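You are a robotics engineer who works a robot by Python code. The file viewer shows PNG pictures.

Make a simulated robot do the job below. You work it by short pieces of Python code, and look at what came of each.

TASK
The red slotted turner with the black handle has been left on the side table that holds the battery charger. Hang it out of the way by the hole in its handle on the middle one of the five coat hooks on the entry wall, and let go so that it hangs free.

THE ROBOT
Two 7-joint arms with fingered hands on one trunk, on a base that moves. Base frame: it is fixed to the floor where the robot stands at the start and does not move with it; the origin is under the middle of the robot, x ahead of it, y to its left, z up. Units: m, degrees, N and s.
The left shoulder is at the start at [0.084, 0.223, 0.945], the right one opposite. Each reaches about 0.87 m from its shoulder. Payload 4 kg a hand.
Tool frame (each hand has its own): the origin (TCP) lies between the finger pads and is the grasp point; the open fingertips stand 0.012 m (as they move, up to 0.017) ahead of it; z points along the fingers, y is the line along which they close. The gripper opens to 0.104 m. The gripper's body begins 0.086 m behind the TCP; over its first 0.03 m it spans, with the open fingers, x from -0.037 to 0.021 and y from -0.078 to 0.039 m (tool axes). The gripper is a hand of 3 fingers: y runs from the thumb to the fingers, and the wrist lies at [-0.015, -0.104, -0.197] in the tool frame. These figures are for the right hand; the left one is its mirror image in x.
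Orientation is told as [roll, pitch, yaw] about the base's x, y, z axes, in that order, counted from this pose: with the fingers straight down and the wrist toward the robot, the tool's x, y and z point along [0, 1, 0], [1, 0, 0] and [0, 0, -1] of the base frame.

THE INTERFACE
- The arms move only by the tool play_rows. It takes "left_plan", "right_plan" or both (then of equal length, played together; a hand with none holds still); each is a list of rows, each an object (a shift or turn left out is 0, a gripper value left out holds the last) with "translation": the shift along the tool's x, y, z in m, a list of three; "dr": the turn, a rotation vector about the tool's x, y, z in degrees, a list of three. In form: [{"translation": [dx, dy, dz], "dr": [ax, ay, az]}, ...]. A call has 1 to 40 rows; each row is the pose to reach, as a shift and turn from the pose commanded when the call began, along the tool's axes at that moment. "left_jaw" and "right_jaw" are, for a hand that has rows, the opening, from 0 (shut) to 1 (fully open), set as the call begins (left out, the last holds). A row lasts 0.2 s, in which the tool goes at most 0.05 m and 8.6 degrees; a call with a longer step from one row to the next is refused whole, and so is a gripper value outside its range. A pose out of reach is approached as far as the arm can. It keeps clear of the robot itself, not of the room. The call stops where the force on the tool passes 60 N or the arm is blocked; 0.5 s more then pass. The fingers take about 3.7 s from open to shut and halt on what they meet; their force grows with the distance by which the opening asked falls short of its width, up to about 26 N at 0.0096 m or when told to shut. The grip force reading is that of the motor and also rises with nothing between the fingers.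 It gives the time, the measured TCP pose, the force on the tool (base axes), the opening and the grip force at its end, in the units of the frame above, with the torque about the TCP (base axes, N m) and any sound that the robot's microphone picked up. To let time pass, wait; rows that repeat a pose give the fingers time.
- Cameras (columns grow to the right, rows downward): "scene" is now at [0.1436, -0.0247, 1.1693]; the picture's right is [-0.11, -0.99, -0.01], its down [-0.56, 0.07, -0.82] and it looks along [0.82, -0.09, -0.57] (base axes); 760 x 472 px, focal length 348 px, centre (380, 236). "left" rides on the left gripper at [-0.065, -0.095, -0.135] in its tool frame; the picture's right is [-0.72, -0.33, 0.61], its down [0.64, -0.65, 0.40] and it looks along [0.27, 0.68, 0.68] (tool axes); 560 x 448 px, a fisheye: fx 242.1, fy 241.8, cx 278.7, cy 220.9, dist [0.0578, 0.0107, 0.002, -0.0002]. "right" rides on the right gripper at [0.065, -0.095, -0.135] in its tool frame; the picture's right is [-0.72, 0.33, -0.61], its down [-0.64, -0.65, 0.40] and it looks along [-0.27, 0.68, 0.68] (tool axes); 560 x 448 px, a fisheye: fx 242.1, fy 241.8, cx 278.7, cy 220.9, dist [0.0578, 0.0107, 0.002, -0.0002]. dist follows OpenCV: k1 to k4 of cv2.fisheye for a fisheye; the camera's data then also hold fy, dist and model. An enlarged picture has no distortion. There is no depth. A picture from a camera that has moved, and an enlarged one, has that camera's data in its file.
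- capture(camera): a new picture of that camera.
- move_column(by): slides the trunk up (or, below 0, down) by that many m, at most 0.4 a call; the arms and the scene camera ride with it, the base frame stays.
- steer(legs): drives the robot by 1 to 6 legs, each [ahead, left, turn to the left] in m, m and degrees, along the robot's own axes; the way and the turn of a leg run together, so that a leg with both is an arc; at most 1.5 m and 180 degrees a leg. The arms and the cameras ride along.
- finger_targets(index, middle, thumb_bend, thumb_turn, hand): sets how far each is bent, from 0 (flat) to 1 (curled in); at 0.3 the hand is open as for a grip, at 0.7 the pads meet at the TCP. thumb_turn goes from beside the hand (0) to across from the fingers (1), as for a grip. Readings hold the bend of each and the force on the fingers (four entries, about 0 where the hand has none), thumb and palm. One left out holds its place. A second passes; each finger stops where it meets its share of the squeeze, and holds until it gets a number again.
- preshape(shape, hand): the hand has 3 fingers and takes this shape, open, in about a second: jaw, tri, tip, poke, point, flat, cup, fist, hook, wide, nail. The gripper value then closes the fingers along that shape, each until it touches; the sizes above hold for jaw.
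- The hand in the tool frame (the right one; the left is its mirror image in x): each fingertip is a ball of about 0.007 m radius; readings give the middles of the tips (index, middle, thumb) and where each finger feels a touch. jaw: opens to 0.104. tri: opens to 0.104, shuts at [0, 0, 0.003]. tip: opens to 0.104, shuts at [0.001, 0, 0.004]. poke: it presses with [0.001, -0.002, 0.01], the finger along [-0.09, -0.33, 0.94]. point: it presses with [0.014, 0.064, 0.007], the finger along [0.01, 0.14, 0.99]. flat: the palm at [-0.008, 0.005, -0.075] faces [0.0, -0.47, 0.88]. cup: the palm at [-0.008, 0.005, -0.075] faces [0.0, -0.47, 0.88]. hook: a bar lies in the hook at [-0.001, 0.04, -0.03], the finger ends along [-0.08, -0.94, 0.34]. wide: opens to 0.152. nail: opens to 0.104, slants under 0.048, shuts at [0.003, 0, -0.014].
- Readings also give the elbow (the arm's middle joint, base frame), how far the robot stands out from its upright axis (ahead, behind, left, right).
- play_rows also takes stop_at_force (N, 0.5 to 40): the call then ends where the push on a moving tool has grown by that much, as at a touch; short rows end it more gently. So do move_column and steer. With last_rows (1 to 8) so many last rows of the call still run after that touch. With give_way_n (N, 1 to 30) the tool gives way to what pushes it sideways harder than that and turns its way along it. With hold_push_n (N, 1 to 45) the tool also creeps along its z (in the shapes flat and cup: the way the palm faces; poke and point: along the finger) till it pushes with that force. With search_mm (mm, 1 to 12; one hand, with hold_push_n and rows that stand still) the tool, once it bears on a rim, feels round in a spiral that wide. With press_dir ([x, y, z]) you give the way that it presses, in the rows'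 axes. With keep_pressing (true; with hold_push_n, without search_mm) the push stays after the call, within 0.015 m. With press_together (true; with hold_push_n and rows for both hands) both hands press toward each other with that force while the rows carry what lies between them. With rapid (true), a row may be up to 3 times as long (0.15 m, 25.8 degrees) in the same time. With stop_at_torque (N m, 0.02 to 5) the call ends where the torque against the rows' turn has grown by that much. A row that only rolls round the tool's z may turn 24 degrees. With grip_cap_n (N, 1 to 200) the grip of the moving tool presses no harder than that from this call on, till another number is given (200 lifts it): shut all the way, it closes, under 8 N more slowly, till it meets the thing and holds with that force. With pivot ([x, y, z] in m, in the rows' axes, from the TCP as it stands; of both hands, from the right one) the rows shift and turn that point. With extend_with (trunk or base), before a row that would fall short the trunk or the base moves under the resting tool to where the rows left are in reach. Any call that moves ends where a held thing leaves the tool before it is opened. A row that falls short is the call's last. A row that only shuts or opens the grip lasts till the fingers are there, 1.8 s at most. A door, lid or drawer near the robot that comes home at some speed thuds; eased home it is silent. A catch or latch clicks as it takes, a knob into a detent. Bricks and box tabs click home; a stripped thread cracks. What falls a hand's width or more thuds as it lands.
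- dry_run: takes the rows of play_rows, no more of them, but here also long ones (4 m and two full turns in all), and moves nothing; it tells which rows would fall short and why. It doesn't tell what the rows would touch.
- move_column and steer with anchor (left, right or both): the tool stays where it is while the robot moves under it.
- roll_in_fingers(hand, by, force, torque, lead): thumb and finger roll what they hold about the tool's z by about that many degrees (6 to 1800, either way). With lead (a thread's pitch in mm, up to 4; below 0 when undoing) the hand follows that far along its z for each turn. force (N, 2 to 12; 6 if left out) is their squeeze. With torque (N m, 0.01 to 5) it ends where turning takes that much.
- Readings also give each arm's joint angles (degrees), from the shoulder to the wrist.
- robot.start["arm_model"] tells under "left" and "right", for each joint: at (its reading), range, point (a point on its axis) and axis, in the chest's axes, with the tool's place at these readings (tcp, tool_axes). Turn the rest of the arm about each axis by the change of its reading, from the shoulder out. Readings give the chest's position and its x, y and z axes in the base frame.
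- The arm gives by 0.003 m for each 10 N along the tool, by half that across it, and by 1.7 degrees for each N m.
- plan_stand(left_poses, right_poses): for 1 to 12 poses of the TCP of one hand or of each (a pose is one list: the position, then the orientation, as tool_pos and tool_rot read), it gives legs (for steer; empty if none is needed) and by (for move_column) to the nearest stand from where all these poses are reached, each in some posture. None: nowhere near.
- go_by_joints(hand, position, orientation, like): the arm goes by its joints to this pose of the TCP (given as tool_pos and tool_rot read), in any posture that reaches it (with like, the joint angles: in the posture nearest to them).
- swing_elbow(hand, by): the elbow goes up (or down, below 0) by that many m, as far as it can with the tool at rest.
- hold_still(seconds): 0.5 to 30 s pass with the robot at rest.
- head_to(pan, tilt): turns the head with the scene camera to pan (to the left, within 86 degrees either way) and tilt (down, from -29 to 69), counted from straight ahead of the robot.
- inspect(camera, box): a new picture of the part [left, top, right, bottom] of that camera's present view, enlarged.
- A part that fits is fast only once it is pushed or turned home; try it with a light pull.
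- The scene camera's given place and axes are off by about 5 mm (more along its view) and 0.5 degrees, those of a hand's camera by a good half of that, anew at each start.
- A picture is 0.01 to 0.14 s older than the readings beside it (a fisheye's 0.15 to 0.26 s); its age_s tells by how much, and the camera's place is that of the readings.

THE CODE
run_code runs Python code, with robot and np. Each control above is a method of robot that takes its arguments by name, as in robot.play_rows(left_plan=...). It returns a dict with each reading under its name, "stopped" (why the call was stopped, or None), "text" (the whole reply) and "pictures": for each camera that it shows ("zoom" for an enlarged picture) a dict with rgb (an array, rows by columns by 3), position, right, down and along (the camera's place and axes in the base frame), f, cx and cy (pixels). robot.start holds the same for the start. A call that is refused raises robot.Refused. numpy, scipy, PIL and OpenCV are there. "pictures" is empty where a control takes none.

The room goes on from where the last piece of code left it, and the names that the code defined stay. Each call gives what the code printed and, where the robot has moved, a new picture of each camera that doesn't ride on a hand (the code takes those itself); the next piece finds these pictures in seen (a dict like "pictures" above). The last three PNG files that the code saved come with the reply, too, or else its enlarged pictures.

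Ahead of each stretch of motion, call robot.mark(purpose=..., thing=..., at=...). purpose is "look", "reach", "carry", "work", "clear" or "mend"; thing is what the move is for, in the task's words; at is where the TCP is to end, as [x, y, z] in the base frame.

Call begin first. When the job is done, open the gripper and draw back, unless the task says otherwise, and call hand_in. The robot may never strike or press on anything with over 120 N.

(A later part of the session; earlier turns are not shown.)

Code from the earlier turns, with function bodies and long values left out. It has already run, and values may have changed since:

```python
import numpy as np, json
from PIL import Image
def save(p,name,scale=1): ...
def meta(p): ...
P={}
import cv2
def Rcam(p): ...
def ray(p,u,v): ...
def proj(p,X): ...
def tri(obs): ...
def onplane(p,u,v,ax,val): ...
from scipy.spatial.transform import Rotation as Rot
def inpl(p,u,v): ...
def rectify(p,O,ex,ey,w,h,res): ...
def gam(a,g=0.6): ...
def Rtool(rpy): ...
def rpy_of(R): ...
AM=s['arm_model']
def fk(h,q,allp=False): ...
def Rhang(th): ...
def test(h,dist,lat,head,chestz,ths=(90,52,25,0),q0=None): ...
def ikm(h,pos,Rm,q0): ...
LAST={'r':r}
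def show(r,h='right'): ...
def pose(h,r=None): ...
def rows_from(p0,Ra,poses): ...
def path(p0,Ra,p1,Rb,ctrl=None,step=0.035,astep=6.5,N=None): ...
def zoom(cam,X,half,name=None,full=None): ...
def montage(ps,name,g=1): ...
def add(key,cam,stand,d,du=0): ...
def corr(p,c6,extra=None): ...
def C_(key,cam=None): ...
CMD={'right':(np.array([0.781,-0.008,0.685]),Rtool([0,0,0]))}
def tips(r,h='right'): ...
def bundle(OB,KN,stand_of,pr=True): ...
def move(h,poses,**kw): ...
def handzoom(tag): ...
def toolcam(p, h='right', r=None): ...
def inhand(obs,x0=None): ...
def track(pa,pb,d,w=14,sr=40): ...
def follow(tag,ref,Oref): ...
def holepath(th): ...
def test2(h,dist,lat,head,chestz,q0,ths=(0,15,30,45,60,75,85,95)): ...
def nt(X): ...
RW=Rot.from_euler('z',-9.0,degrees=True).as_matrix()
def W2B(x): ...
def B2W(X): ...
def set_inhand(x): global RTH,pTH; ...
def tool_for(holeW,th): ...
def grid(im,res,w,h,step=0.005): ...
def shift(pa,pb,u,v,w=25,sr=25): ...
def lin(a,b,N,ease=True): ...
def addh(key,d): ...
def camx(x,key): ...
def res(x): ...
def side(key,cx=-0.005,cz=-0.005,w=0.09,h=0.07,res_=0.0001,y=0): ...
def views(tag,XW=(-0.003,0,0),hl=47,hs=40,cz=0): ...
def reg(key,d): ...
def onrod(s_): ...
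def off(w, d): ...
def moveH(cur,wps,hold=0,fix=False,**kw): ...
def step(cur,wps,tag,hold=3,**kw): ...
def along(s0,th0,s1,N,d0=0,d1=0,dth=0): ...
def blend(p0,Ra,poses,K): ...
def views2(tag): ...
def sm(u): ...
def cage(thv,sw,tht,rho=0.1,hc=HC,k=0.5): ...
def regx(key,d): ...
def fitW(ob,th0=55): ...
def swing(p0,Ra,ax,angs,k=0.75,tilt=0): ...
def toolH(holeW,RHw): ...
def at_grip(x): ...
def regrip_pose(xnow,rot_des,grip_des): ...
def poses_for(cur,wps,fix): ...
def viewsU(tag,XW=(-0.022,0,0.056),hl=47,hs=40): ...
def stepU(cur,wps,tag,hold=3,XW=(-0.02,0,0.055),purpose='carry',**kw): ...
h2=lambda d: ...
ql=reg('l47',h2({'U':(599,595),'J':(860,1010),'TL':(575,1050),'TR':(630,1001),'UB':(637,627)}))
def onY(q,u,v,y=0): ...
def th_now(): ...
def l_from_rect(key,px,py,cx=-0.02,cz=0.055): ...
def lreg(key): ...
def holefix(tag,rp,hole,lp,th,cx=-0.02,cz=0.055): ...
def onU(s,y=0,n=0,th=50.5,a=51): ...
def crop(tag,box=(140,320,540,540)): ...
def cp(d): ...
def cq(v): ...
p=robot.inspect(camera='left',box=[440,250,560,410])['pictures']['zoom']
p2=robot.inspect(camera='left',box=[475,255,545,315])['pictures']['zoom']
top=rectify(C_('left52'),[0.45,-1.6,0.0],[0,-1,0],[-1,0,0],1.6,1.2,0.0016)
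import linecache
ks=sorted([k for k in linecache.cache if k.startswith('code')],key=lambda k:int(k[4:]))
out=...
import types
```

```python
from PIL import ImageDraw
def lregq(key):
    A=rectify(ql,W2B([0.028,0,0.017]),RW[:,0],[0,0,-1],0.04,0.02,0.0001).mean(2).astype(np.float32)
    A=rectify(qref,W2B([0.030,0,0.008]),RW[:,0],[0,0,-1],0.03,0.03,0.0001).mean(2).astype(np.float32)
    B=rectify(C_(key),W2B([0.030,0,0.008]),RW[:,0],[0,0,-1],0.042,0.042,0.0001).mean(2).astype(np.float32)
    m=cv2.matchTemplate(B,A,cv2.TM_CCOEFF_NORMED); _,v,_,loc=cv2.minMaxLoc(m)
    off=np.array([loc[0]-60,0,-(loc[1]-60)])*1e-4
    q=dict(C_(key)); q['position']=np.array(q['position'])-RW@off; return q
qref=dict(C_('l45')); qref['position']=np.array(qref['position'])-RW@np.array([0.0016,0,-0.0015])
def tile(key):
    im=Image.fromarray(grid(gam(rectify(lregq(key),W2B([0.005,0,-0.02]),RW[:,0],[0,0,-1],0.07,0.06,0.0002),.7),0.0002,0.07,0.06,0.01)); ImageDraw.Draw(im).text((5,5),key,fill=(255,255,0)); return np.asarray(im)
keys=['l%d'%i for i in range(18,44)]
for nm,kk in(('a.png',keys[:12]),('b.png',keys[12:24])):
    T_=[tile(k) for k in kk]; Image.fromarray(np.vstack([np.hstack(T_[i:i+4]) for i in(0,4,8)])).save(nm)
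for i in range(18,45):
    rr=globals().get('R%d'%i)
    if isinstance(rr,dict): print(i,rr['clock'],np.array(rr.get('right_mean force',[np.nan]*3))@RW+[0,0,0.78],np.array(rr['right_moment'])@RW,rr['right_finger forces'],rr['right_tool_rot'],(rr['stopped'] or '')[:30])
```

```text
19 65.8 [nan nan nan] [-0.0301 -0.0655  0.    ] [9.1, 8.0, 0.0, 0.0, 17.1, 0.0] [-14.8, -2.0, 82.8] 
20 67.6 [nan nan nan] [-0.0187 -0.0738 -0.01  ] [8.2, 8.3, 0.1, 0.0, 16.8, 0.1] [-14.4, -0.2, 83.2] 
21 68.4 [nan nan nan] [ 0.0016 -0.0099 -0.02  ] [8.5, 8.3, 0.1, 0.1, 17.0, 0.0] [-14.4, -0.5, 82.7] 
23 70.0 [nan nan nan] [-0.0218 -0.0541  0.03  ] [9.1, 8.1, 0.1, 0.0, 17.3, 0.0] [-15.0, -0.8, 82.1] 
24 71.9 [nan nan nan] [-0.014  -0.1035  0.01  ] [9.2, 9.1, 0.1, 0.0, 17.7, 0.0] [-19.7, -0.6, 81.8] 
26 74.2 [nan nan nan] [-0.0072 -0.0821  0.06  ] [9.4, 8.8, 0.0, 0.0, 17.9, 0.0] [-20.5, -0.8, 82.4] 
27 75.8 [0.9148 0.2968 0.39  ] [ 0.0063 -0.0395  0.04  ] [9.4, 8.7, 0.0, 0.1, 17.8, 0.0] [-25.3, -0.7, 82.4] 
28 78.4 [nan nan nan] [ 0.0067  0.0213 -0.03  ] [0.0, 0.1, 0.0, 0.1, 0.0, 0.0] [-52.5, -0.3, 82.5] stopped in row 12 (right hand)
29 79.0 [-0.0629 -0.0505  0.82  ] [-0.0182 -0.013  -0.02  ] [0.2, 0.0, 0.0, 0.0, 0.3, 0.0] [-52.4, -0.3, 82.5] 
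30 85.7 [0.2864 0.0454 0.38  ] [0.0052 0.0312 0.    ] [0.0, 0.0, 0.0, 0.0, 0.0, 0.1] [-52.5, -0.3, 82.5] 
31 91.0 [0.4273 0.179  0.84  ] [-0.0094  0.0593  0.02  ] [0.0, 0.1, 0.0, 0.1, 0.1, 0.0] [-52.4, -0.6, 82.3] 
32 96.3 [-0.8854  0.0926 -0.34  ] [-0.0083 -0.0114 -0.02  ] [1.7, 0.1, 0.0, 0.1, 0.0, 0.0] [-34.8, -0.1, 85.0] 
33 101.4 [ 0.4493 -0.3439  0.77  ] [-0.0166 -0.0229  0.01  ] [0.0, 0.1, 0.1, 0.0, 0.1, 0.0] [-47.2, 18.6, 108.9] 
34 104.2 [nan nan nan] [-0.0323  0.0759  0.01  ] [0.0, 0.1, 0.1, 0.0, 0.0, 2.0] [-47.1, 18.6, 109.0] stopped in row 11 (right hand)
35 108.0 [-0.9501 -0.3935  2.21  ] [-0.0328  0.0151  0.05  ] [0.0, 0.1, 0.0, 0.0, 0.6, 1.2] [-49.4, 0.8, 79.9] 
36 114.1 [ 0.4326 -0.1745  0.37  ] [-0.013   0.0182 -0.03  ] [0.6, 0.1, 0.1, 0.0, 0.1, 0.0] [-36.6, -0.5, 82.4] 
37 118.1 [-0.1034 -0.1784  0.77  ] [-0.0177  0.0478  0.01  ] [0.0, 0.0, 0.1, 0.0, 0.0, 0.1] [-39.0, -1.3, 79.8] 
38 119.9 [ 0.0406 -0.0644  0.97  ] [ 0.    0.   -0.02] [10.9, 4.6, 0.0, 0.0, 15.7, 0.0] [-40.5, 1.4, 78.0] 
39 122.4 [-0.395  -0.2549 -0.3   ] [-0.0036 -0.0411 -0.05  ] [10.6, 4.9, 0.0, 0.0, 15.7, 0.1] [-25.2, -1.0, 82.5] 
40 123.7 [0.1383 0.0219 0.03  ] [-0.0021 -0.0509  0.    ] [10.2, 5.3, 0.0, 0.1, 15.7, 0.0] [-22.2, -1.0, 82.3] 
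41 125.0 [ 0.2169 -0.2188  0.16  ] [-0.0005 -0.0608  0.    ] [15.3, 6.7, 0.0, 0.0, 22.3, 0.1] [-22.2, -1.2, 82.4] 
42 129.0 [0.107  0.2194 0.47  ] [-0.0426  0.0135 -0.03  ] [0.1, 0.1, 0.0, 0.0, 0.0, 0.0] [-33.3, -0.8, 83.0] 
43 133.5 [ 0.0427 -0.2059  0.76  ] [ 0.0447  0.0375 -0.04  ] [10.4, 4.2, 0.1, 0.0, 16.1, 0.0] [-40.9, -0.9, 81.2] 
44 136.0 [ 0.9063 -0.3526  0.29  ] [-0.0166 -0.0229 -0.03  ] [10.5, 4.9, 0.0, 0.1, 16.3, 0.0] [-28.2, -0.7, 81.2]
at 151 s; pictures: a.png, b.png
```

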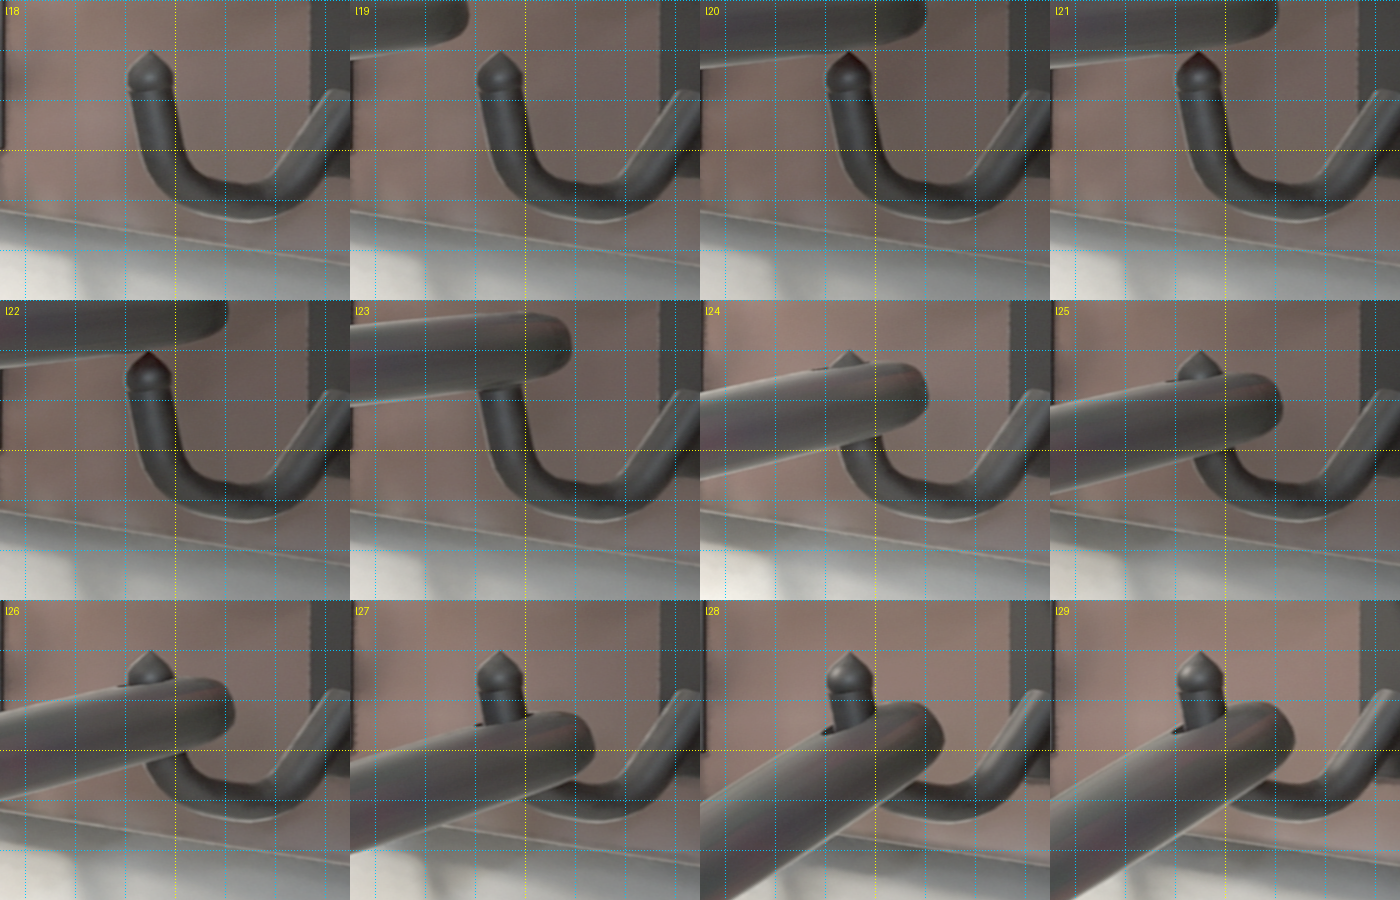

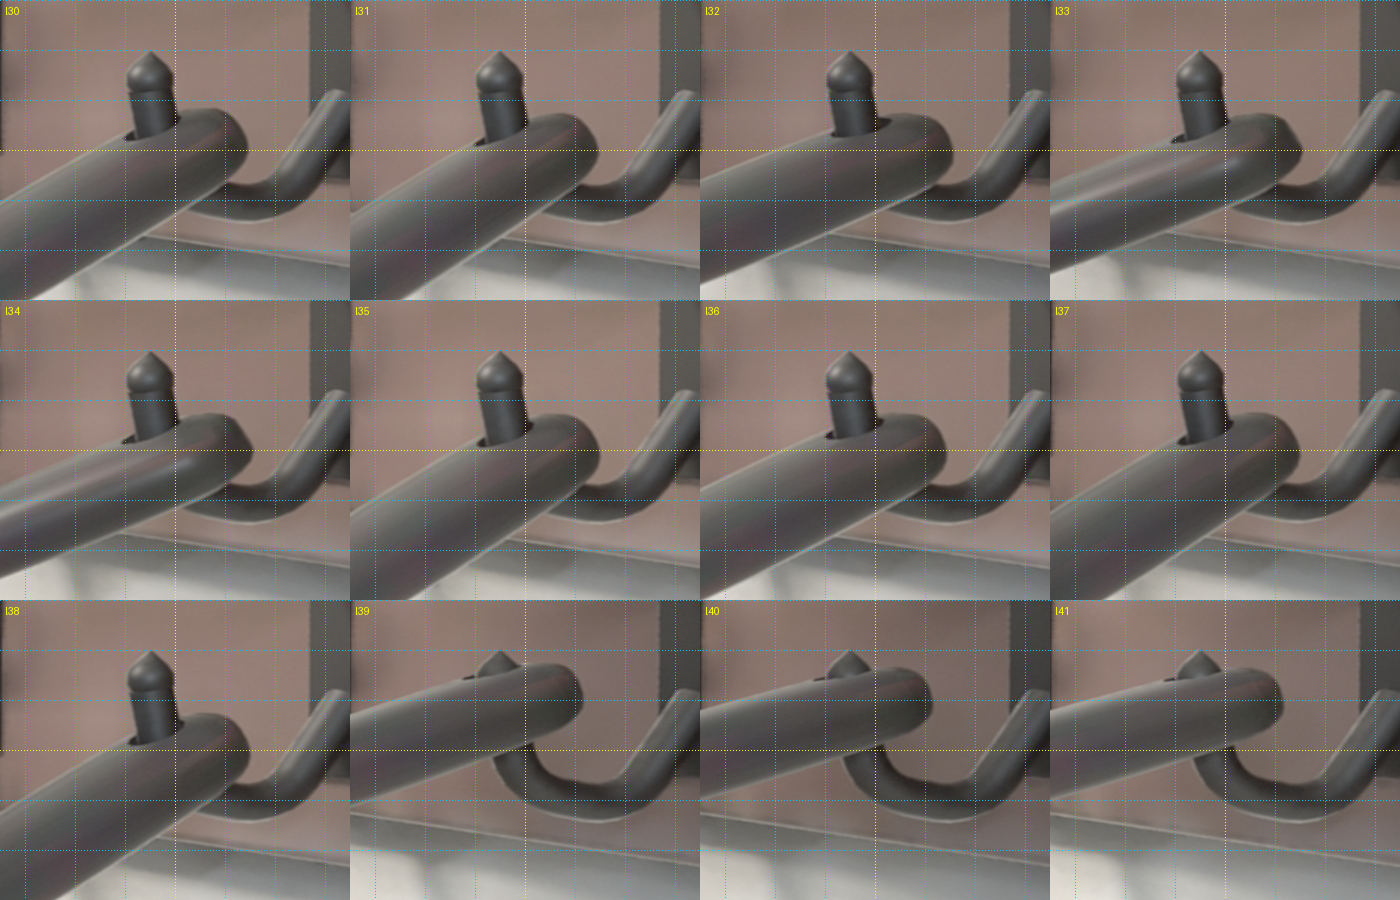

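```python
RL=LAST['r']; CP=np.array(RL['chest position']); CA=np.array(RL['chest axes']).T
def toChest(p,R,dz=0): return CA.T@(p-CP-[0,0,dz]),CA.T@R
# left flat pinch: tool x = handle x (to blade), tool y = hole axis, tool z = x cross y
def leftpose(holeW_mm,th,L=52):
    H=Rhang(th); x=H[:,0]; y=H[:,2]; z=np.cross(x,y); R=RW@np.array([x,y,z]).T
    return W2B((np.array(holeW_mm)+L*x)/1000)-R@[0,0,0.003],R
print(Rhang(50), leftpose([-23,0,56],50)[1].T@RW)
rng=np.random.default_rng(0)
def sols(h,p,R,dz=0,n=25):
    lo,hi=np.array(AM[h]['range']).T; out=[]
    for i in range(n):
        q,e=ikm(h,*toChest(p,R,dz),rng.uniform(lo,hi))
        if e<0.05 and not any(np.abs(q-o).max()<12 for o in out): out.append(q)
    for q in out:
        pts=fk(h,q,True)[2]; print('  q',q.round(0),'margin',np.minimum(q-lo,hi-q).min().round(0),'elbow',(CA@pts[3]+CP+[0,0,dz]).round(3),'wrist',(CA@pts[5]+CP+[0,0,dz]).round(3))
    return out
print(AM['left']['range'],RL['left_joint angles'])
for hw,th in(([-36,0,72],50),([0,0,27],36),([0,0,0],76)):
    p,R=leftpose(hw,th); print(hw,th,p,rpy_of(R)); sols('left',p,R)
q=C_('l52t')
pts={k:onplane(q,u-560,v,2,z) for k,(u,v,z) in dict(hole=(625,250,0.013),nC=(733,248,0.009),tipA=(985,275,0.005),tipB=(956,222,0.005),sJ=(860,249,0.005)).items()}
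for k in pts: print(k,pts[k].round(4),np.linalg.norm(pts[k]-pts['hole']).round(4))
ex=(pts['tipA']+pts['tipB'])/2-pts['hole']; ex[2]=0; ex/=np.linalg.norm(ex); yaw=np.degrees(np.arctan2(-ex[0],ex[1])); print(ex,yaw)
pg=pts['hole']+0.095*ex; pg[2]=0.011
for dz in(-0.92,-0.85,-0.78):
    print(dz); sols('right',pg,Rtool([0,0,yaw]),dz)
print(robot.plan_stand(right_poses=[list(pg)+[0,0,yaw]])['text'])
```

```text
[[-0.766   0.      0.6428]
 [ 0.      1.      0.    ]
 [-0.6428  0.     -0.766 ]] [[-0.766  -0.     -0.6428]
 [ 0.6428  0.     -0.766 ]
 [-0.     -1.      0.    ]]
[[-66.0, 170.0], [-23.0, 147.0], [-147.0, 147.0], [2.0, 144.0], [-164.0, 164.0], [-115.0, 115.0], [-172.0, 172.0]] [64.0, 53.6, -4.1, 84.1, 100.2, -96.8, -25.9]
[-36, 0, 72] 50 [ 0.8002 -1.4608  1.7324] [-90.  50.  -9.]
  q [108.  66. -70.  88. 131. -50. 116.] margin 33.0 elbow [ 0.579 -1.014  1.679] wrist [ 0.753 -1.254  1.803]
  q [  79.   31.   -5.   87. -101.   92.  -52.] margin 23.0 elbow [ 0.657 -1.136  1.52 ] wrist [ 0.753 -1.254  1.803]
  q [ 84.  48. -26.  87. -83.  75. -51.] margin 40.0 elbow [ 0.64  -1.065  1.569] wrist [ 0.753 -1.254  1.803]
  q [ 91.  57. -42.  88. -70.  64. -54.] margin 51.0 elbow [ 0.619 -1.034  1.611] wrist [ 0.753 -1.254  1.803]
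  q [ 148.  -12.  131.   88.  119.  106. -135.] margin 9.0 elbow [ 0.471 -1.392  1.736] wrist [ 0.753 -1.254  1.803]
  q [105.  65. -65.  88. -53.  52. -61.] margin 56.0 elbow [ 0.587 -1.015  1.666] wrist [ 0.753 -1.254  1.803]
  q [ 81.  41. -17.  87.  90. -82. 129.] margin 33.0 elbow [ 0.649 -1.092  1.545] wrist [ 0.753 -1.254  1.803]
  q [122.  68. -90.  89. -33.  44. -73.] margin 48.0 elbow [ 0.554 -1.016  1.719] wrist [ 0.753 -1.254  1.803]
  q [ 153.   56. -141.   88. -157.  -41.   67.] margin 6.0 elbow [ 0.484 -1.079  1.814] wrist [ 0.753 -1.254  1.803]
[0, 0, 27] 36 [ 0.8449 -1.4679  1.6787] [-90.  36.  -9.]
  q [  70.   28.   -5.   89. -109.   81.  -69.] margin 34.0 elbow [ 0.65  -1.135  1.463] wrist [ 0.783 -1.259  1.728]
  q [ 91.  62. -58.  90. -66.  42. -71.] margin 54.0 elbow [ 0.609 -1.016  1.61 ] wrist [ 0.783 -1.258  1.728]
  q [ 70.  29.  -6.  89.  72. -80. 112.] margin 35.0 elbow [ 0.65  -1.132  1.464] wrist [ 0.784 -1.258  1.728]
  q [ 80.  53. -38.  90.  99. -54. 114.] margin 54.0 elbow [ 0.629 -1.036  1.554] wrist [ 0.784 -1.258  1.728]
  q [ 99.  64. -69.  90. 123. -37. 105.] margin 41.0 elbow [ 0.598 -1.012  1.638] wrist [ 0.784 -1.258  1.728]
  q [ 142.   57. -136.   90. -146.  -28.   39.] margin 11.0 elbow [ 0.525 -1.076  1.784] wrist [ 0.784 -1.258  1.728]
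  q [ 79.  52. -35.  89. -84.  56. -66.] margin 55.0 elbow [ 0.632 -1.041  1.546] wrist [ 0.783 -1.258  1.728]
[0, 0, 0] 76 [ 0.8253 -1.4648  1.6812] [-90.  76.  -9.]
  q [ 142.   49. -139.   74. -159.  -60.   87.] margin 5.0 elbow [ 0.533 -1.114  1.79 ] wrist [ 0.817 -1.264  1.779]
  q [ 129.   58. -112.   75.   -5.   58.  -77.] margin 35.0 elbow [ 0.563 -1.07   1.745] wrist [ 0.817 -1.264  1.779]
  q [ 87.  46. -34.  74. 111. -82. 136.] margin 33.0 elbow [ 0.644 -1.082  1.578] wrist [ 0.817 -1.264  1.779]
  q [ 82.  36. -18.  74.  97. -92. 138.] margin 23.0 elbow [ 0.655 -1.118  1.543] wrist [ 0.817 -1.264  1.779]
  q [ 98.  55. -58.  74. 130. -71. 129.] margin 34.0 elbow [ 0.621 -1.055  1.633] wrist [ 0.817 -1.264  1.779]
  q [ 89.  48. -39.  74. -64.  79. -45.] margin 36.0 elbow [ 0.639 -1.074  1.59 ] wrist [ 0.817 -1.264  1.779]
  q [ 140.   -6.  134.   74.  110.  111. -115.] margin 4.0 elbow [ 0.516 -1.365  1.726] wrist [ 0.817 -1.264  1.779]
  q [101.  57. -64.  75. -45.  68. -54.] margin 47.0 elbow [ 0.614 -1.051  1.648] wrist [ 0.817 -1.264  1.779]
hole [ 0.5497 -1.8305  0.013 ] 0.0
nC [ 0.4409 -1.7945  0.009 ] 0.1146
tipA [ 0.2626 -1.6902  0.005 ] 0.3197
tipB [ 0.236  -1.7566  0.005 ] 0.3224
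sJ [ 0.3325 -1.7535  0.005 ] 0.2306
[-0.9419  0.336   0.    ] 70.36872060501067
-0.92
  q [ 22.  73. -84.  82. -23.  30.  49.] margin 62.0 elbow [ 0.296 -1.909  0.496] wrist [ 0.439 -1.902  0.208]
  q [  48.   69. -124.   82. -155.  -30. -165.] margin 7.0 elbow [ 0.376 -1.898  0.523] wrist [ 0.439 -1.902  0.208]
  q [  -6.   61.  -36.   81.  112.  -47. -106.] margin 52.0 elbow [ 0.21  -1.877  0.432] wrist [ 0.439 -1.902  0.208]
  q [  7.  69. -59.  82. -48.  37.  65.] margin 62.0 elbow [ 0.251 -1.9    0.469] wrist [ 0.439 -1.902  0.208]
  q [ 52.   1. 133.  81. 133.  97.   2.] margin 14.0 elbow [ 0.5   -1.641  0.385] wrist [ 0.439 -1.902  0.208]
  q [   3.   68.  -53.   82.  127.  -39. -112.] margin 37.0 elbow [ 0.24  -1.896  0.461] wrist [ 0.439 -1.902  0.208]
  q [ -13.   27.   11.   81. -111.   81.   74.] margin 34.0 elbow [ 0.179 -1.752  0.322] wrist [ 0.439 -1.902  0.208]
  q [  29.   -9.   94.   82.  -13. -110. -156.] margin 5.0 elbow [ 0.406 -1.6    0.313] wrist [ 0.439 -1.902  0.208]
  q [ -14.   44.   -9.   81.   88.  -65. -102.] margin 50.0 elbow [ 0.175 -1.819  0.371] wrist [ 0.439 -1.902  0.208]
-0.85
  q [ -3.  46. -30.  62. -76.  53.  65.] margin 60.0 elbow [ 0.228 -1.829  0.439] wrist [ 0.439 -1.902  0.208]
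  q [   6.   55.  -55.   63.  129.  -42. -122.] margin 35.0 elbow [ 0.262 -1.861  0.473] wrist [ 0.439 -1.902  0.208]
  q [ 42.   3. 128.  63. 140.  89.   9.] margin 19.0 elbow [ 0.455 -1.66   0.419] wrist [ 0.439 -1.902  0.208]
  q [   0.   51.  -40.   63.  114.  -48. -117.] margin 50.0 elbow [ 0.24  -1.845  0.454] wrist [ 0.439 -1.902  0.208]
  q [ 28.  60. -98.  63.  -1.  34.  31.] margin 49.0 elbow [ 0.337 -1.876  0.512] wrist [ 0.439 -1.902  0.208]
  q [  -7.   26.    6.   62.   70.  -74. -116.] margin 41.0 elbow [ 0.217 -1.751  0.384] wrist [ 0.439 -1.902  0.208]
  q [ 21.  60. -85.  63. -18.  35.  41.] margin 61.0 elbow [ 0.313 -1.876  0.502] wrist [ 0.439 -1.902  0.208]
  q [  39.   57. -121.   63. -153.  -36. -165.] margin 7.0 elbow [ 0.381 -1.866  0.522] wrist [ 0.439 -1.902  0.208]
  q [  -4.   16.   24.   62.   53.  -83. -121.] margin 32.0 elbow [ 0.235 -1.709  0.365] wrist [ 0.439 -1.902  0.208]
  q [  -7.   37.  -12.   62.   87.  -63. -114.] margin 52.0 elbow [ 0.214 -1.794  0.411] wrist [ 0.439 -1.902  0.208]
  q [  35.   58. -113.   63.   18.   35.   20.] margin 34.0 elbow [ 0.366 -1.871  0.52 ] wrist [ 0.439 -1.902  0.208]
-0.78
  q [ 18.  40. -78.  30. -21.  48.  34.] margin 28.0 elbow [ 0.33  -1.8    0.493] wrist [ 0.439 -1.902  0.208]
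  q [ 12.  37. -53.  29. -48.  52.  41.] margin 27.0 elbow [ 0.312 -1.791  0.482] wrist [ 0.439 -1.902  0.208]
  q [   8.   20.   24.   29. -124.   70.   43.] margin 27.0 elbow [ 0.306 -1.736  0.449] wrist [ 0.439 -1.902  0.208]
  q [  29.   38. -125.   30. -148.  -50. -161.] margin 11.0 elbow [ 0.37  -1.794  0.503] wrist [ 0.439 -1.902  0.208]
  q [   8.   31.  -20.   29.   98.  -59. -135.] margin 27.0 elbow [ 0.299 -1.77   0.466] wrist [ 0.439 -1.902  0.208]
  q [  27.   39. -114.   30.   20.   48.   23.] margin 28.0 elbow [ 0.361 -1.798  0.502] wrist [ 0.439 -1.902  0.208]
  q [  10.   35.  -39.   29.  118.  -55. -137.] margin 27.0 elbow [ 0.305 -1.784  0.476] wrist [ 0.439 -1.902  0.208]
  q [   7.   26.   -2.   29.   81.  -64. -135.] margin 27.0 elbow [ 0.298 -1.756  0.458] wrist [ 0.439 -1.902  0.208]
legs: [[0.075, -0.15, 0.0], [0.0, 0.0, 15.0]]
by: -0.8
at 151 s; pictures: scene
```

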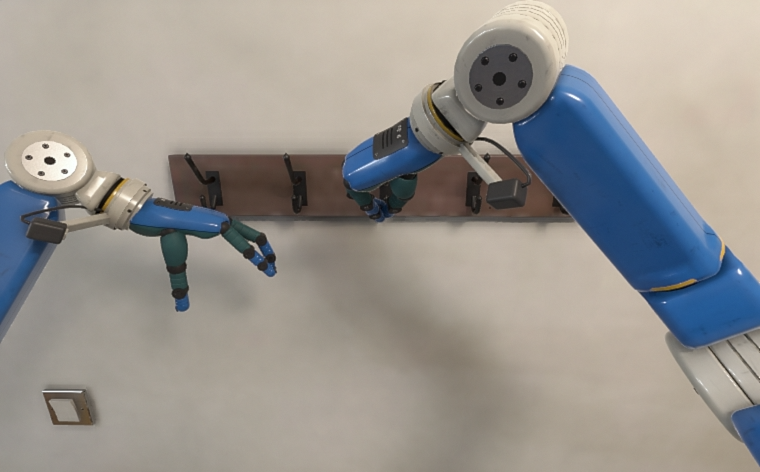

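```python
for dp in([0,0,0.05],[0,0,0.1],[0,-0.04,0],[0,-0.08,0],[0.05,0,0]):
    print(dp,robot.plan_stand(right_poses=[list(pg+dp)+[0,0,yaw]])['text'].replace('\n',' '))
print('chest W',B2W(CP))
def handover(th,rel=(0.49,0,-0.03),sR=95,sL=52):
    H=Rhang(th); pR=B2W(CP)+np.array(rel); hole=pR+H[:,2]*0.003-H[:,0]*sR/1000
    return (W2B(pR),RW@H),leftpose(hole*1000,th,sL)
qR=np.array(RL['right_joint angles']); qL=np.array(RL['left_joint angles'])
for th in(50,65):
  for rel in((0.49,0,-0.08),(0.49,0,0.05)):
    hr,hl=handover(th,rel)
    a,e=ikm('right',*toChest(*hr),qR); b,e2=ikm('left',*toChest(*hl),np.array([81,41,-17,87,90,-82,129.]))
    c_,e3=ikm('left',*toChest(hl[0]+RW@[0,0.12,0],hl[1]),b)
    print(th,rel,a.round(0),round(e,3),b.round(0),round(e2,3),c_.round(0),round(e3,3))
q=C_('right52')
for uv in((293,182),(250,25),(447,118),(440,10)): print('table corner',B2W(onplane(q,uv[0]/2,uv[1]/2,2,0.625)))
print('switch',[B2W(o+d*((0.062-B2W(o)[0])/(RW.T@d)[0])) for o,d in(ray(q,410/2,232/2),ray(q,467/2,215/2))])
print('left now',B2W(pose('left')[0]),'wrist',B2W(pose('left')[0]+pose('left')[1]@[0.015,-0.104,-0.197]))
```

```text
[0, 0, 0.05] legs: [[0.075, -0.075, 0.0]] by: -0.8
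[0, 0, 0.1] legs: [[0.0, -0.075, 0.0]] by: -0.8
[0, -0.04, 0] legs: [[0.15, -0.3, 0.0], [0.0, 0.0, 30.0]] by: -0.8
[0, -0.08, 0] legs: [[0.15, -0.3, 0.0], [0.0, 0.0, 15.0]] by: -0.8
[0.05, 0, 0] legs: [[0.075, -0.15, 0.0], [0.0, 0.0, 15.0]] by: -0.8
chest W [-0.6641 -0.0131 -0.1757]
50 (0.49, 0, -0.08) [ 55.  43. -30. 132.  59. -81. -21.] 0.001 [ 41.  42. -22. 120.  73. -64. 130.] 0.001 [ 29.  48.  -4. 118.  89. -71. 113.] 0.0
50 (0.49, 0, 0.05) [ 78.  51. -30. 123.  79. -81. -17.] 0.001 [ 57.  39. -13. 116.  79. -78. 137.] 0.0 [ 47.  51.  -1. 113.  95. -80. 124.] 0.0
65 (0.49, 0, -0.08) [ 61.  45. -32. 122.  75. -81. -19.] 0.001 [ 44.  40. -22. 115.  81. -72. 136.] 0.0 [ 33.  48.  -6. 112.  94. -79. 122.] 0.0
65 (0.49, 0, 0.05) [ 83.  52. -35. 112.  94. -81. -18.] 0.0 [ 68.  55. -32. 110. 101. -65. 143.] 0.001 [ 55.  66. -18. 107. 113. -72. 128.] 0.0
table corner [ 0.0213  0.8967 -1.0688]
table corner [-0.406   0.8922 -1.0688]
table corner [ 0.0236  1.7659 -1.0688]
table corner [-0.4071  1.8171 -1.0688]
switch [array([ 0.062 ,  0.6307, -0.5034]), array([ 0.062 ,  0.7247, -0.4323])]
left now [-0.0911  0.2112 -0.1097] wrist [-0.1369  0.3612  0.0492]
at 151 s; pictures: scene
```

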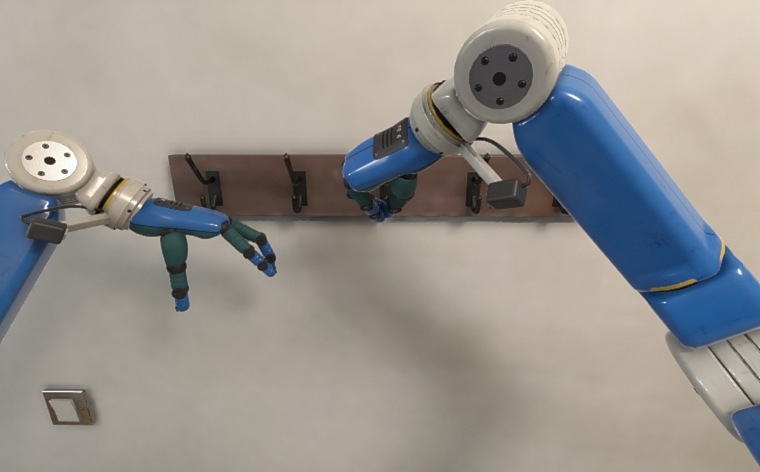

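```python
THH=60; REL=(0.48,0,-0.08)
hr,hl=handover(THH,REL)
pre=(hl[0]+RW@[0,0.13,0],hl[1])
qe,_=ikm('left',*toChest(*pre),np.array([33,48,-6,112,94,-79,122.])); print(qe)
N=26
CMD['left']=pose('left'); CMD['right']=pose('right')
def fkB(h,q,dz=0): p,R=fk(h,q); return CA@p+CP+[0,0,dz],CA@R
e0=CMD['left'][0]-fkB('left',qL)[0]; r0=Rot.from_matrix(CMD['left'][1]@fkB('left',qL)[1].T).as_rotvec()
LP=[]
for i in range(1,N+1):
    u=sm(i/N); uu=np.full(7,sm(min(1,1.25*i/N))); uu[6]=u
    p_,R_=fkB('left',qL+(qe-qL)*uu); R_=Rot.from_matrix(R_).as_matrix(); LP.append((p_+e0*(1-u),Rot.from_rotvec(r0*(1-u)).as_matrix()@R_))
LP[-1]=pre
DZ=-0.88
hov=(np.array([pg[0],pg[1],0.11-DZ]),Rtool([0,0,yaw]))
RP=path(*CMD['right'],*hov,ctrl=[0.58,-1.62,1.45],N=N)
box=np.array([[x,y,z] for x in(-0.04,0.04) for y in(-0.08,0.075) for z in(-0.13,0.012)]+[[-0.09,-0.11,-0.135],[0.09,-0.11,-0.135],[0,-0.104,-0.197]])
for nm,PP in(('L',LP),('R',RP)):
    print(nm,[round(float(max(B2W(p_+R_@b_)[0] for b_ in box)),3) for p_,R_ in PP])
    print('  steps',max(np.linalg.norm(a_[0]-b_[0]) for a_,b_ in zip(PP,PP[1:])),max(np.degrees(Rot.from_matrix(a_[1].T@b_[1]).magnitude()) for a_,b_ in zip(PP,PP[1:])))
print([B2W(p_).round(2).tolist() for p_,_ in LP[::3]]); print([B2W(p_).round(2).tolist() for p_,_ in RP[::3]])
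print(robot.dry_run(left_plan=rows_from(*CMD['left'],LP),right_plan=rows_from(*CMD['right'],RP))['text'])
```

```text
[ 29.6326  48.0737  -2.5152 115.893   93.2101 -77.6773 118.7786]
L [-0.025, -0.025, -0.025, -0.023, -0.018, -0.013, -0.01, -0.007, -0.007, -0.007, -0.01, -0.015, -0.022, -0.028, -0.029, -0.031, -0.035, -0.039, -0.045, -0.051, -0.056, -0.059, -0.063, -0.067, -0.07, -0.073]
  steps 0.012147456493565436 7.164353688295925
R [-0.061, -0.069, -0.078, -0.088, -0.099, -0.111, -0.123, -0.135, -0.148, -0.16, -0.173, -0.185, -0.197, -0.209, -0.221, -0.232, -0.242, -0.252, -0.261, -0.27, -0.277, -0.281, -0.284, -0.286, -0.289, -0.291]
  steps 0.04138813818285788 2.316949737500733
[[-0.09, 0.21, -0.11], [-0.1, 0.2, -0.14], [-0.11, 0.18, -0.16], [-0.12, 0.16, -0.19], [-0.14, 0.14, -0.21], [-0.15, 0.13, -0.23], [-0.16, 0.12, -0.24], [-0.15, 0.12, -0.24], [-0.15, 0.12, -0.24]]
[[-0.1, -0.01, -0.01], [-0.13, -0.04, -0.06], [-0.17, -0.08, -0.12], [-0.21, -0.13, -0.2], [-0.25, -0.19, -0.3], [-0.28, -0.24, -0.4], [-0.31, -0.3, -0.51], [-0.34, -0.34, -0.61], [-0.35, -0.38, -0.68]]
every row is in reach
left fingertips at the last pose, as now bent (base frame): [[0.783, -1.343, 1.41], [0.769, -1.342, 1.401], [0.72, -1.332, 1.508]]
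right fingertips at the last pose, as now bent (base frame): [[0.462, -1.792, 0.981], [0.478, -1.798, 0.982], [0.466, -1.802, 0.983]]
at 151 s; pictures: scene
```

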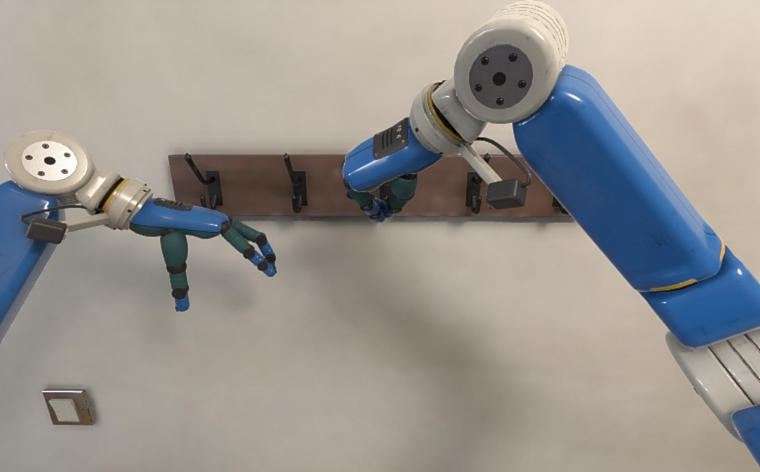

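```python
LP2=[(p_+RW@[-0.045*np.sin(np.pi*((i+1)/N)**0.7),0,0],R_) for i,(p_,R_) in enumerate(LP)]
print([round(float(max(B2W(p_+R_@b_)[0] for b_ in box)),3) for p_,R_ in LP2])
robot.mark(purpose='mend',thing='red slotted turner',at=[float(pg[0]),float(pg[1]),0.11])
r=robot.play_rows(left_plan=rows_from(*CMD['left'],LP2),right_plan=rows_from(*CMD['right'],RP),left_jaw=0.42,right_jaw=0.42)
show(r,'left'); show(r,'right')
if not r['stopped']:
    r=robot.head_to(pan=-48,tilt=62)
    P['scene53']=robot.capture(camera='scene')['pictures']['scene']; P['scene53']['cam']='scene'
    r=robot.move_column(by=-0.4)
    if not r['stopped']: r=robot.move_column(by=-0.3)
    show(r)
for c_ in('scene','right'):
    P[c_+'54']=robot.capture(camera=c_)['pictures'][c_]; P[c_+'54']['cam']=c_
mid=pts['hole']+0.16*ex
montage([P['right54'],zoom('right',mid,120,'r54')],'a.png',.8)
montage([zoom('scene',mid,110,'s54')],'b.png',.8)
```

```text
[-0.039, -0.047, -0.054, -0.056, -0.055, -0.054, -0.052, -0.051, -0.051, -0.052, -0.055, -0.059, -0.064, -0.069, -0.067, -0.067, -0.067, -0.069, -0.071, -0.073, -0.075, -0.074, -0.074, -0.074, -0.074, -0.073]
t 156.8 stopped: None
   tool_pos [0.7484, -1.3354, 1.4581]
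   tool_rot [-89.8, 60.0, -9.1]
   force [-0.4, -1.0, -0.2]
   moment [-0.01, 0.0, -0.02]
   gripper_width 0.042
   grip_force 0.0
   finger forces [0.0, 0.1, 0.1, 0.1, 0.1, 0.1]
   fingertips [[-0.0059, 0.0293, 0.0039], [0.0114, 0.0295, 0.0041], [0.0001, -0.0304, 0.0024]]
   joint angles [28.5, 55.1, -5.4, 114.8, 99.5, -71.4, 115.2]
   elbow [0.4869, -0.9488, 1.3781]
   {"left joints allow a turn about the tool's z of": [250.0, -110.0], "right joints allow a turn about the tool's z of": [110.0, -210.0], 'trunk travel left (down, up)': [-0.931, 0.009], 'robot x, y, heading': [0.1964, -1.3843, -8.4], 'stands out': [0.583, 0.334, 0.552, 0.537], 'chest position': [0.2123, -1.3864, 1.5183], 'head pan, tilt': [0.1, 16.1]}
   {"left joints allow a turn about the tool's z of": [250.0, -110.0]}
t 156.8 stopped: None
   tool_pos [0.4672, -1.7982, 0.9865]
   tool_rot [-0.2, -0.2, 70.6]
   force [0.3, -0.7, -0.1]
   moment [0.01, 0.01, -0.01]
   gripper_width 0.0451
   grip_force 0.1
   finger forces [0.0, 0.0, 0.0, 0.0, 0.1, 0.1]
   fingertips [[0.0065, 0.029, 0.0045], [-0.011, 0.0288, 0.003], [0.0, -0.0303, 0.0026]]
   joint angles [-17.3, 45.5, -3.0, 93.1, 84.1, -70.2, -92.7]
   elbow [0.1412, -1.8319, 1.2979]
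   {"left joints allow a turn about the tool's z of": [250.0, -110.0], "right joints allow a turn about the tool's z of": [110.0, -210.0], 'trunk travel left (down, up)': [-0.931, 0.009], 'robot x, y, heading': [0.1964, -1.3843, -8.4], 'stands out': [0.583, 0.334, 0.552, 0.537], 'chest position': [0.2123, -1.3864, 1.5183], 'head pan, tilt': [0.1, 16.1]}
   {"right joints allow a turn about the tool's z of": [110.0, -210.0]}
t 168.1 stopped: None
   tool_pos [0.4668, -1.799, 0.2864]
   tool_rot [-0.2, -0.2, 70.6]
   force [0.9, 0.0, -0.9]
   moment [0.01, 0.01, 0.04]
   gripper_width 0.0451
   grip_force 0.0
   finger forces [0.0, 0.0, 0.1, 0.1, 0.0, 0.0]
   fingertips [[0.0065, 0.029, 0.0045], [-0.011, 0.0288, 0.003], [0.0, -0.0303, 0.0026]]
   joint angles [-16.0, 44.8, -2.6, 92.2, 83.5, -71.1, -92.5]
   elbow [0.1409, -1.8311, 0.5925]
   {'trunk travel left (down, up)': [-0.231, 0.709], 'robot x, y, heading': [0.1964, -1.3843, -8.3], 'stands out': [0.582, 0.334, 0.55, 0.536], 'chest position': [0.2042, -1.3844, 0.818], 'head pan, tilt': [-48.0, 62.1]}
at 168 s; pictures: scene, a.png, b.png
```

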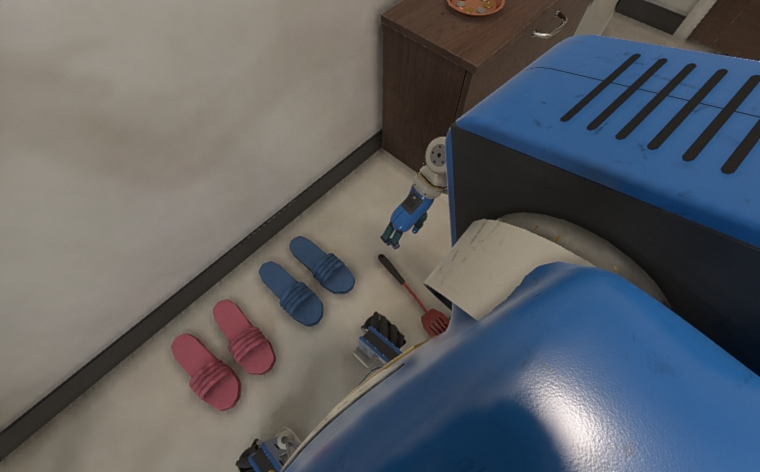

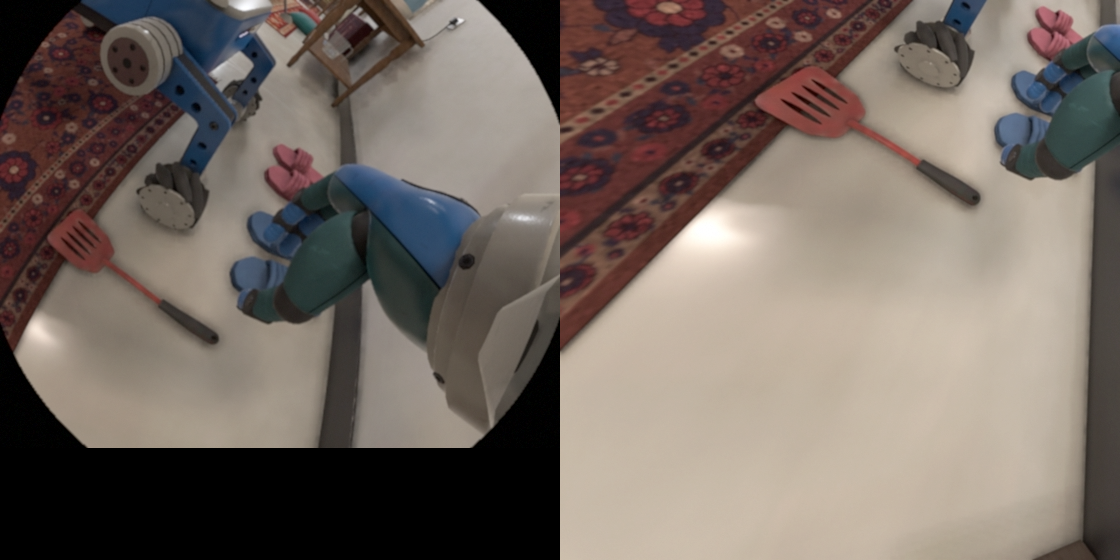

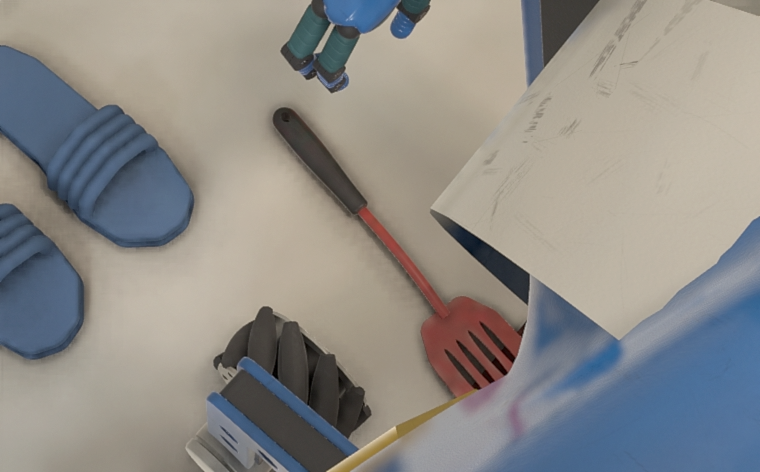

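```python
def zb(cam,box,name):
    p=robot.inspect(camera=cam,box=box)['pictures']['zoom']; p['cam']=cam; P[name]=p; return p
zb('right',[145,280,230,365],'r54h'); zb('right',[40,200,125,285],'r54bl')
r=robot.move_column(by=-0.18); show(r); R55=r
hm=pts['hole']+0.055*ex
a=zoom('right',hm,62,'r55h'); b=zoom('right',pts['hole']+0.27*ex,52,'r55bl'); c=zoom('scene',hm,50,'s55')
montage([P['r54h'],P['r54bl']],'a.png',.75); montage([a,b],'b.png',.75); montage([c],'c.png',.75)
print(a.get('age_s'))
```

```text
t 170.9 stopped: None
   tool_pos [0.4645, -1.7974, 0.107]
   tool_rot [-0.2, -0.2, 70.6]
   force [0.0, -0.8, 0.2]
   moment [0.0, 0.01, 0.01]
   gripper_width 0.0451
   grip_force 0.1
   finger forces [0.1, 0.1, 0.0, 0.0, 0.0, 0.0]
   fingertips [[0.0065, 0.029, 0.0045], [-0.011, 0.0288, 0.003], [0.0, -0.0303, 0.0026]]
   joint angles [-15.8, 44.9, -2.7, 92.3, 83.5, -71.2, -92.3]
   elbow [0.1461, -1.829, 0.4126]
   {'trunk travel left (down, up)': [-0.051, 0.889], 'robot x, y, heading': [0.1964, -1.3843, -8.3], 'stands out': [0.581, 0.334, 0.549, 0.536], 'chest position': [0.2021, -1.3851, 0.6372], 'head pan, tilt': [-48.0, 62.1]}
0.231
at 171 s; pictures: scene, a.png, b.png, c.png
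```

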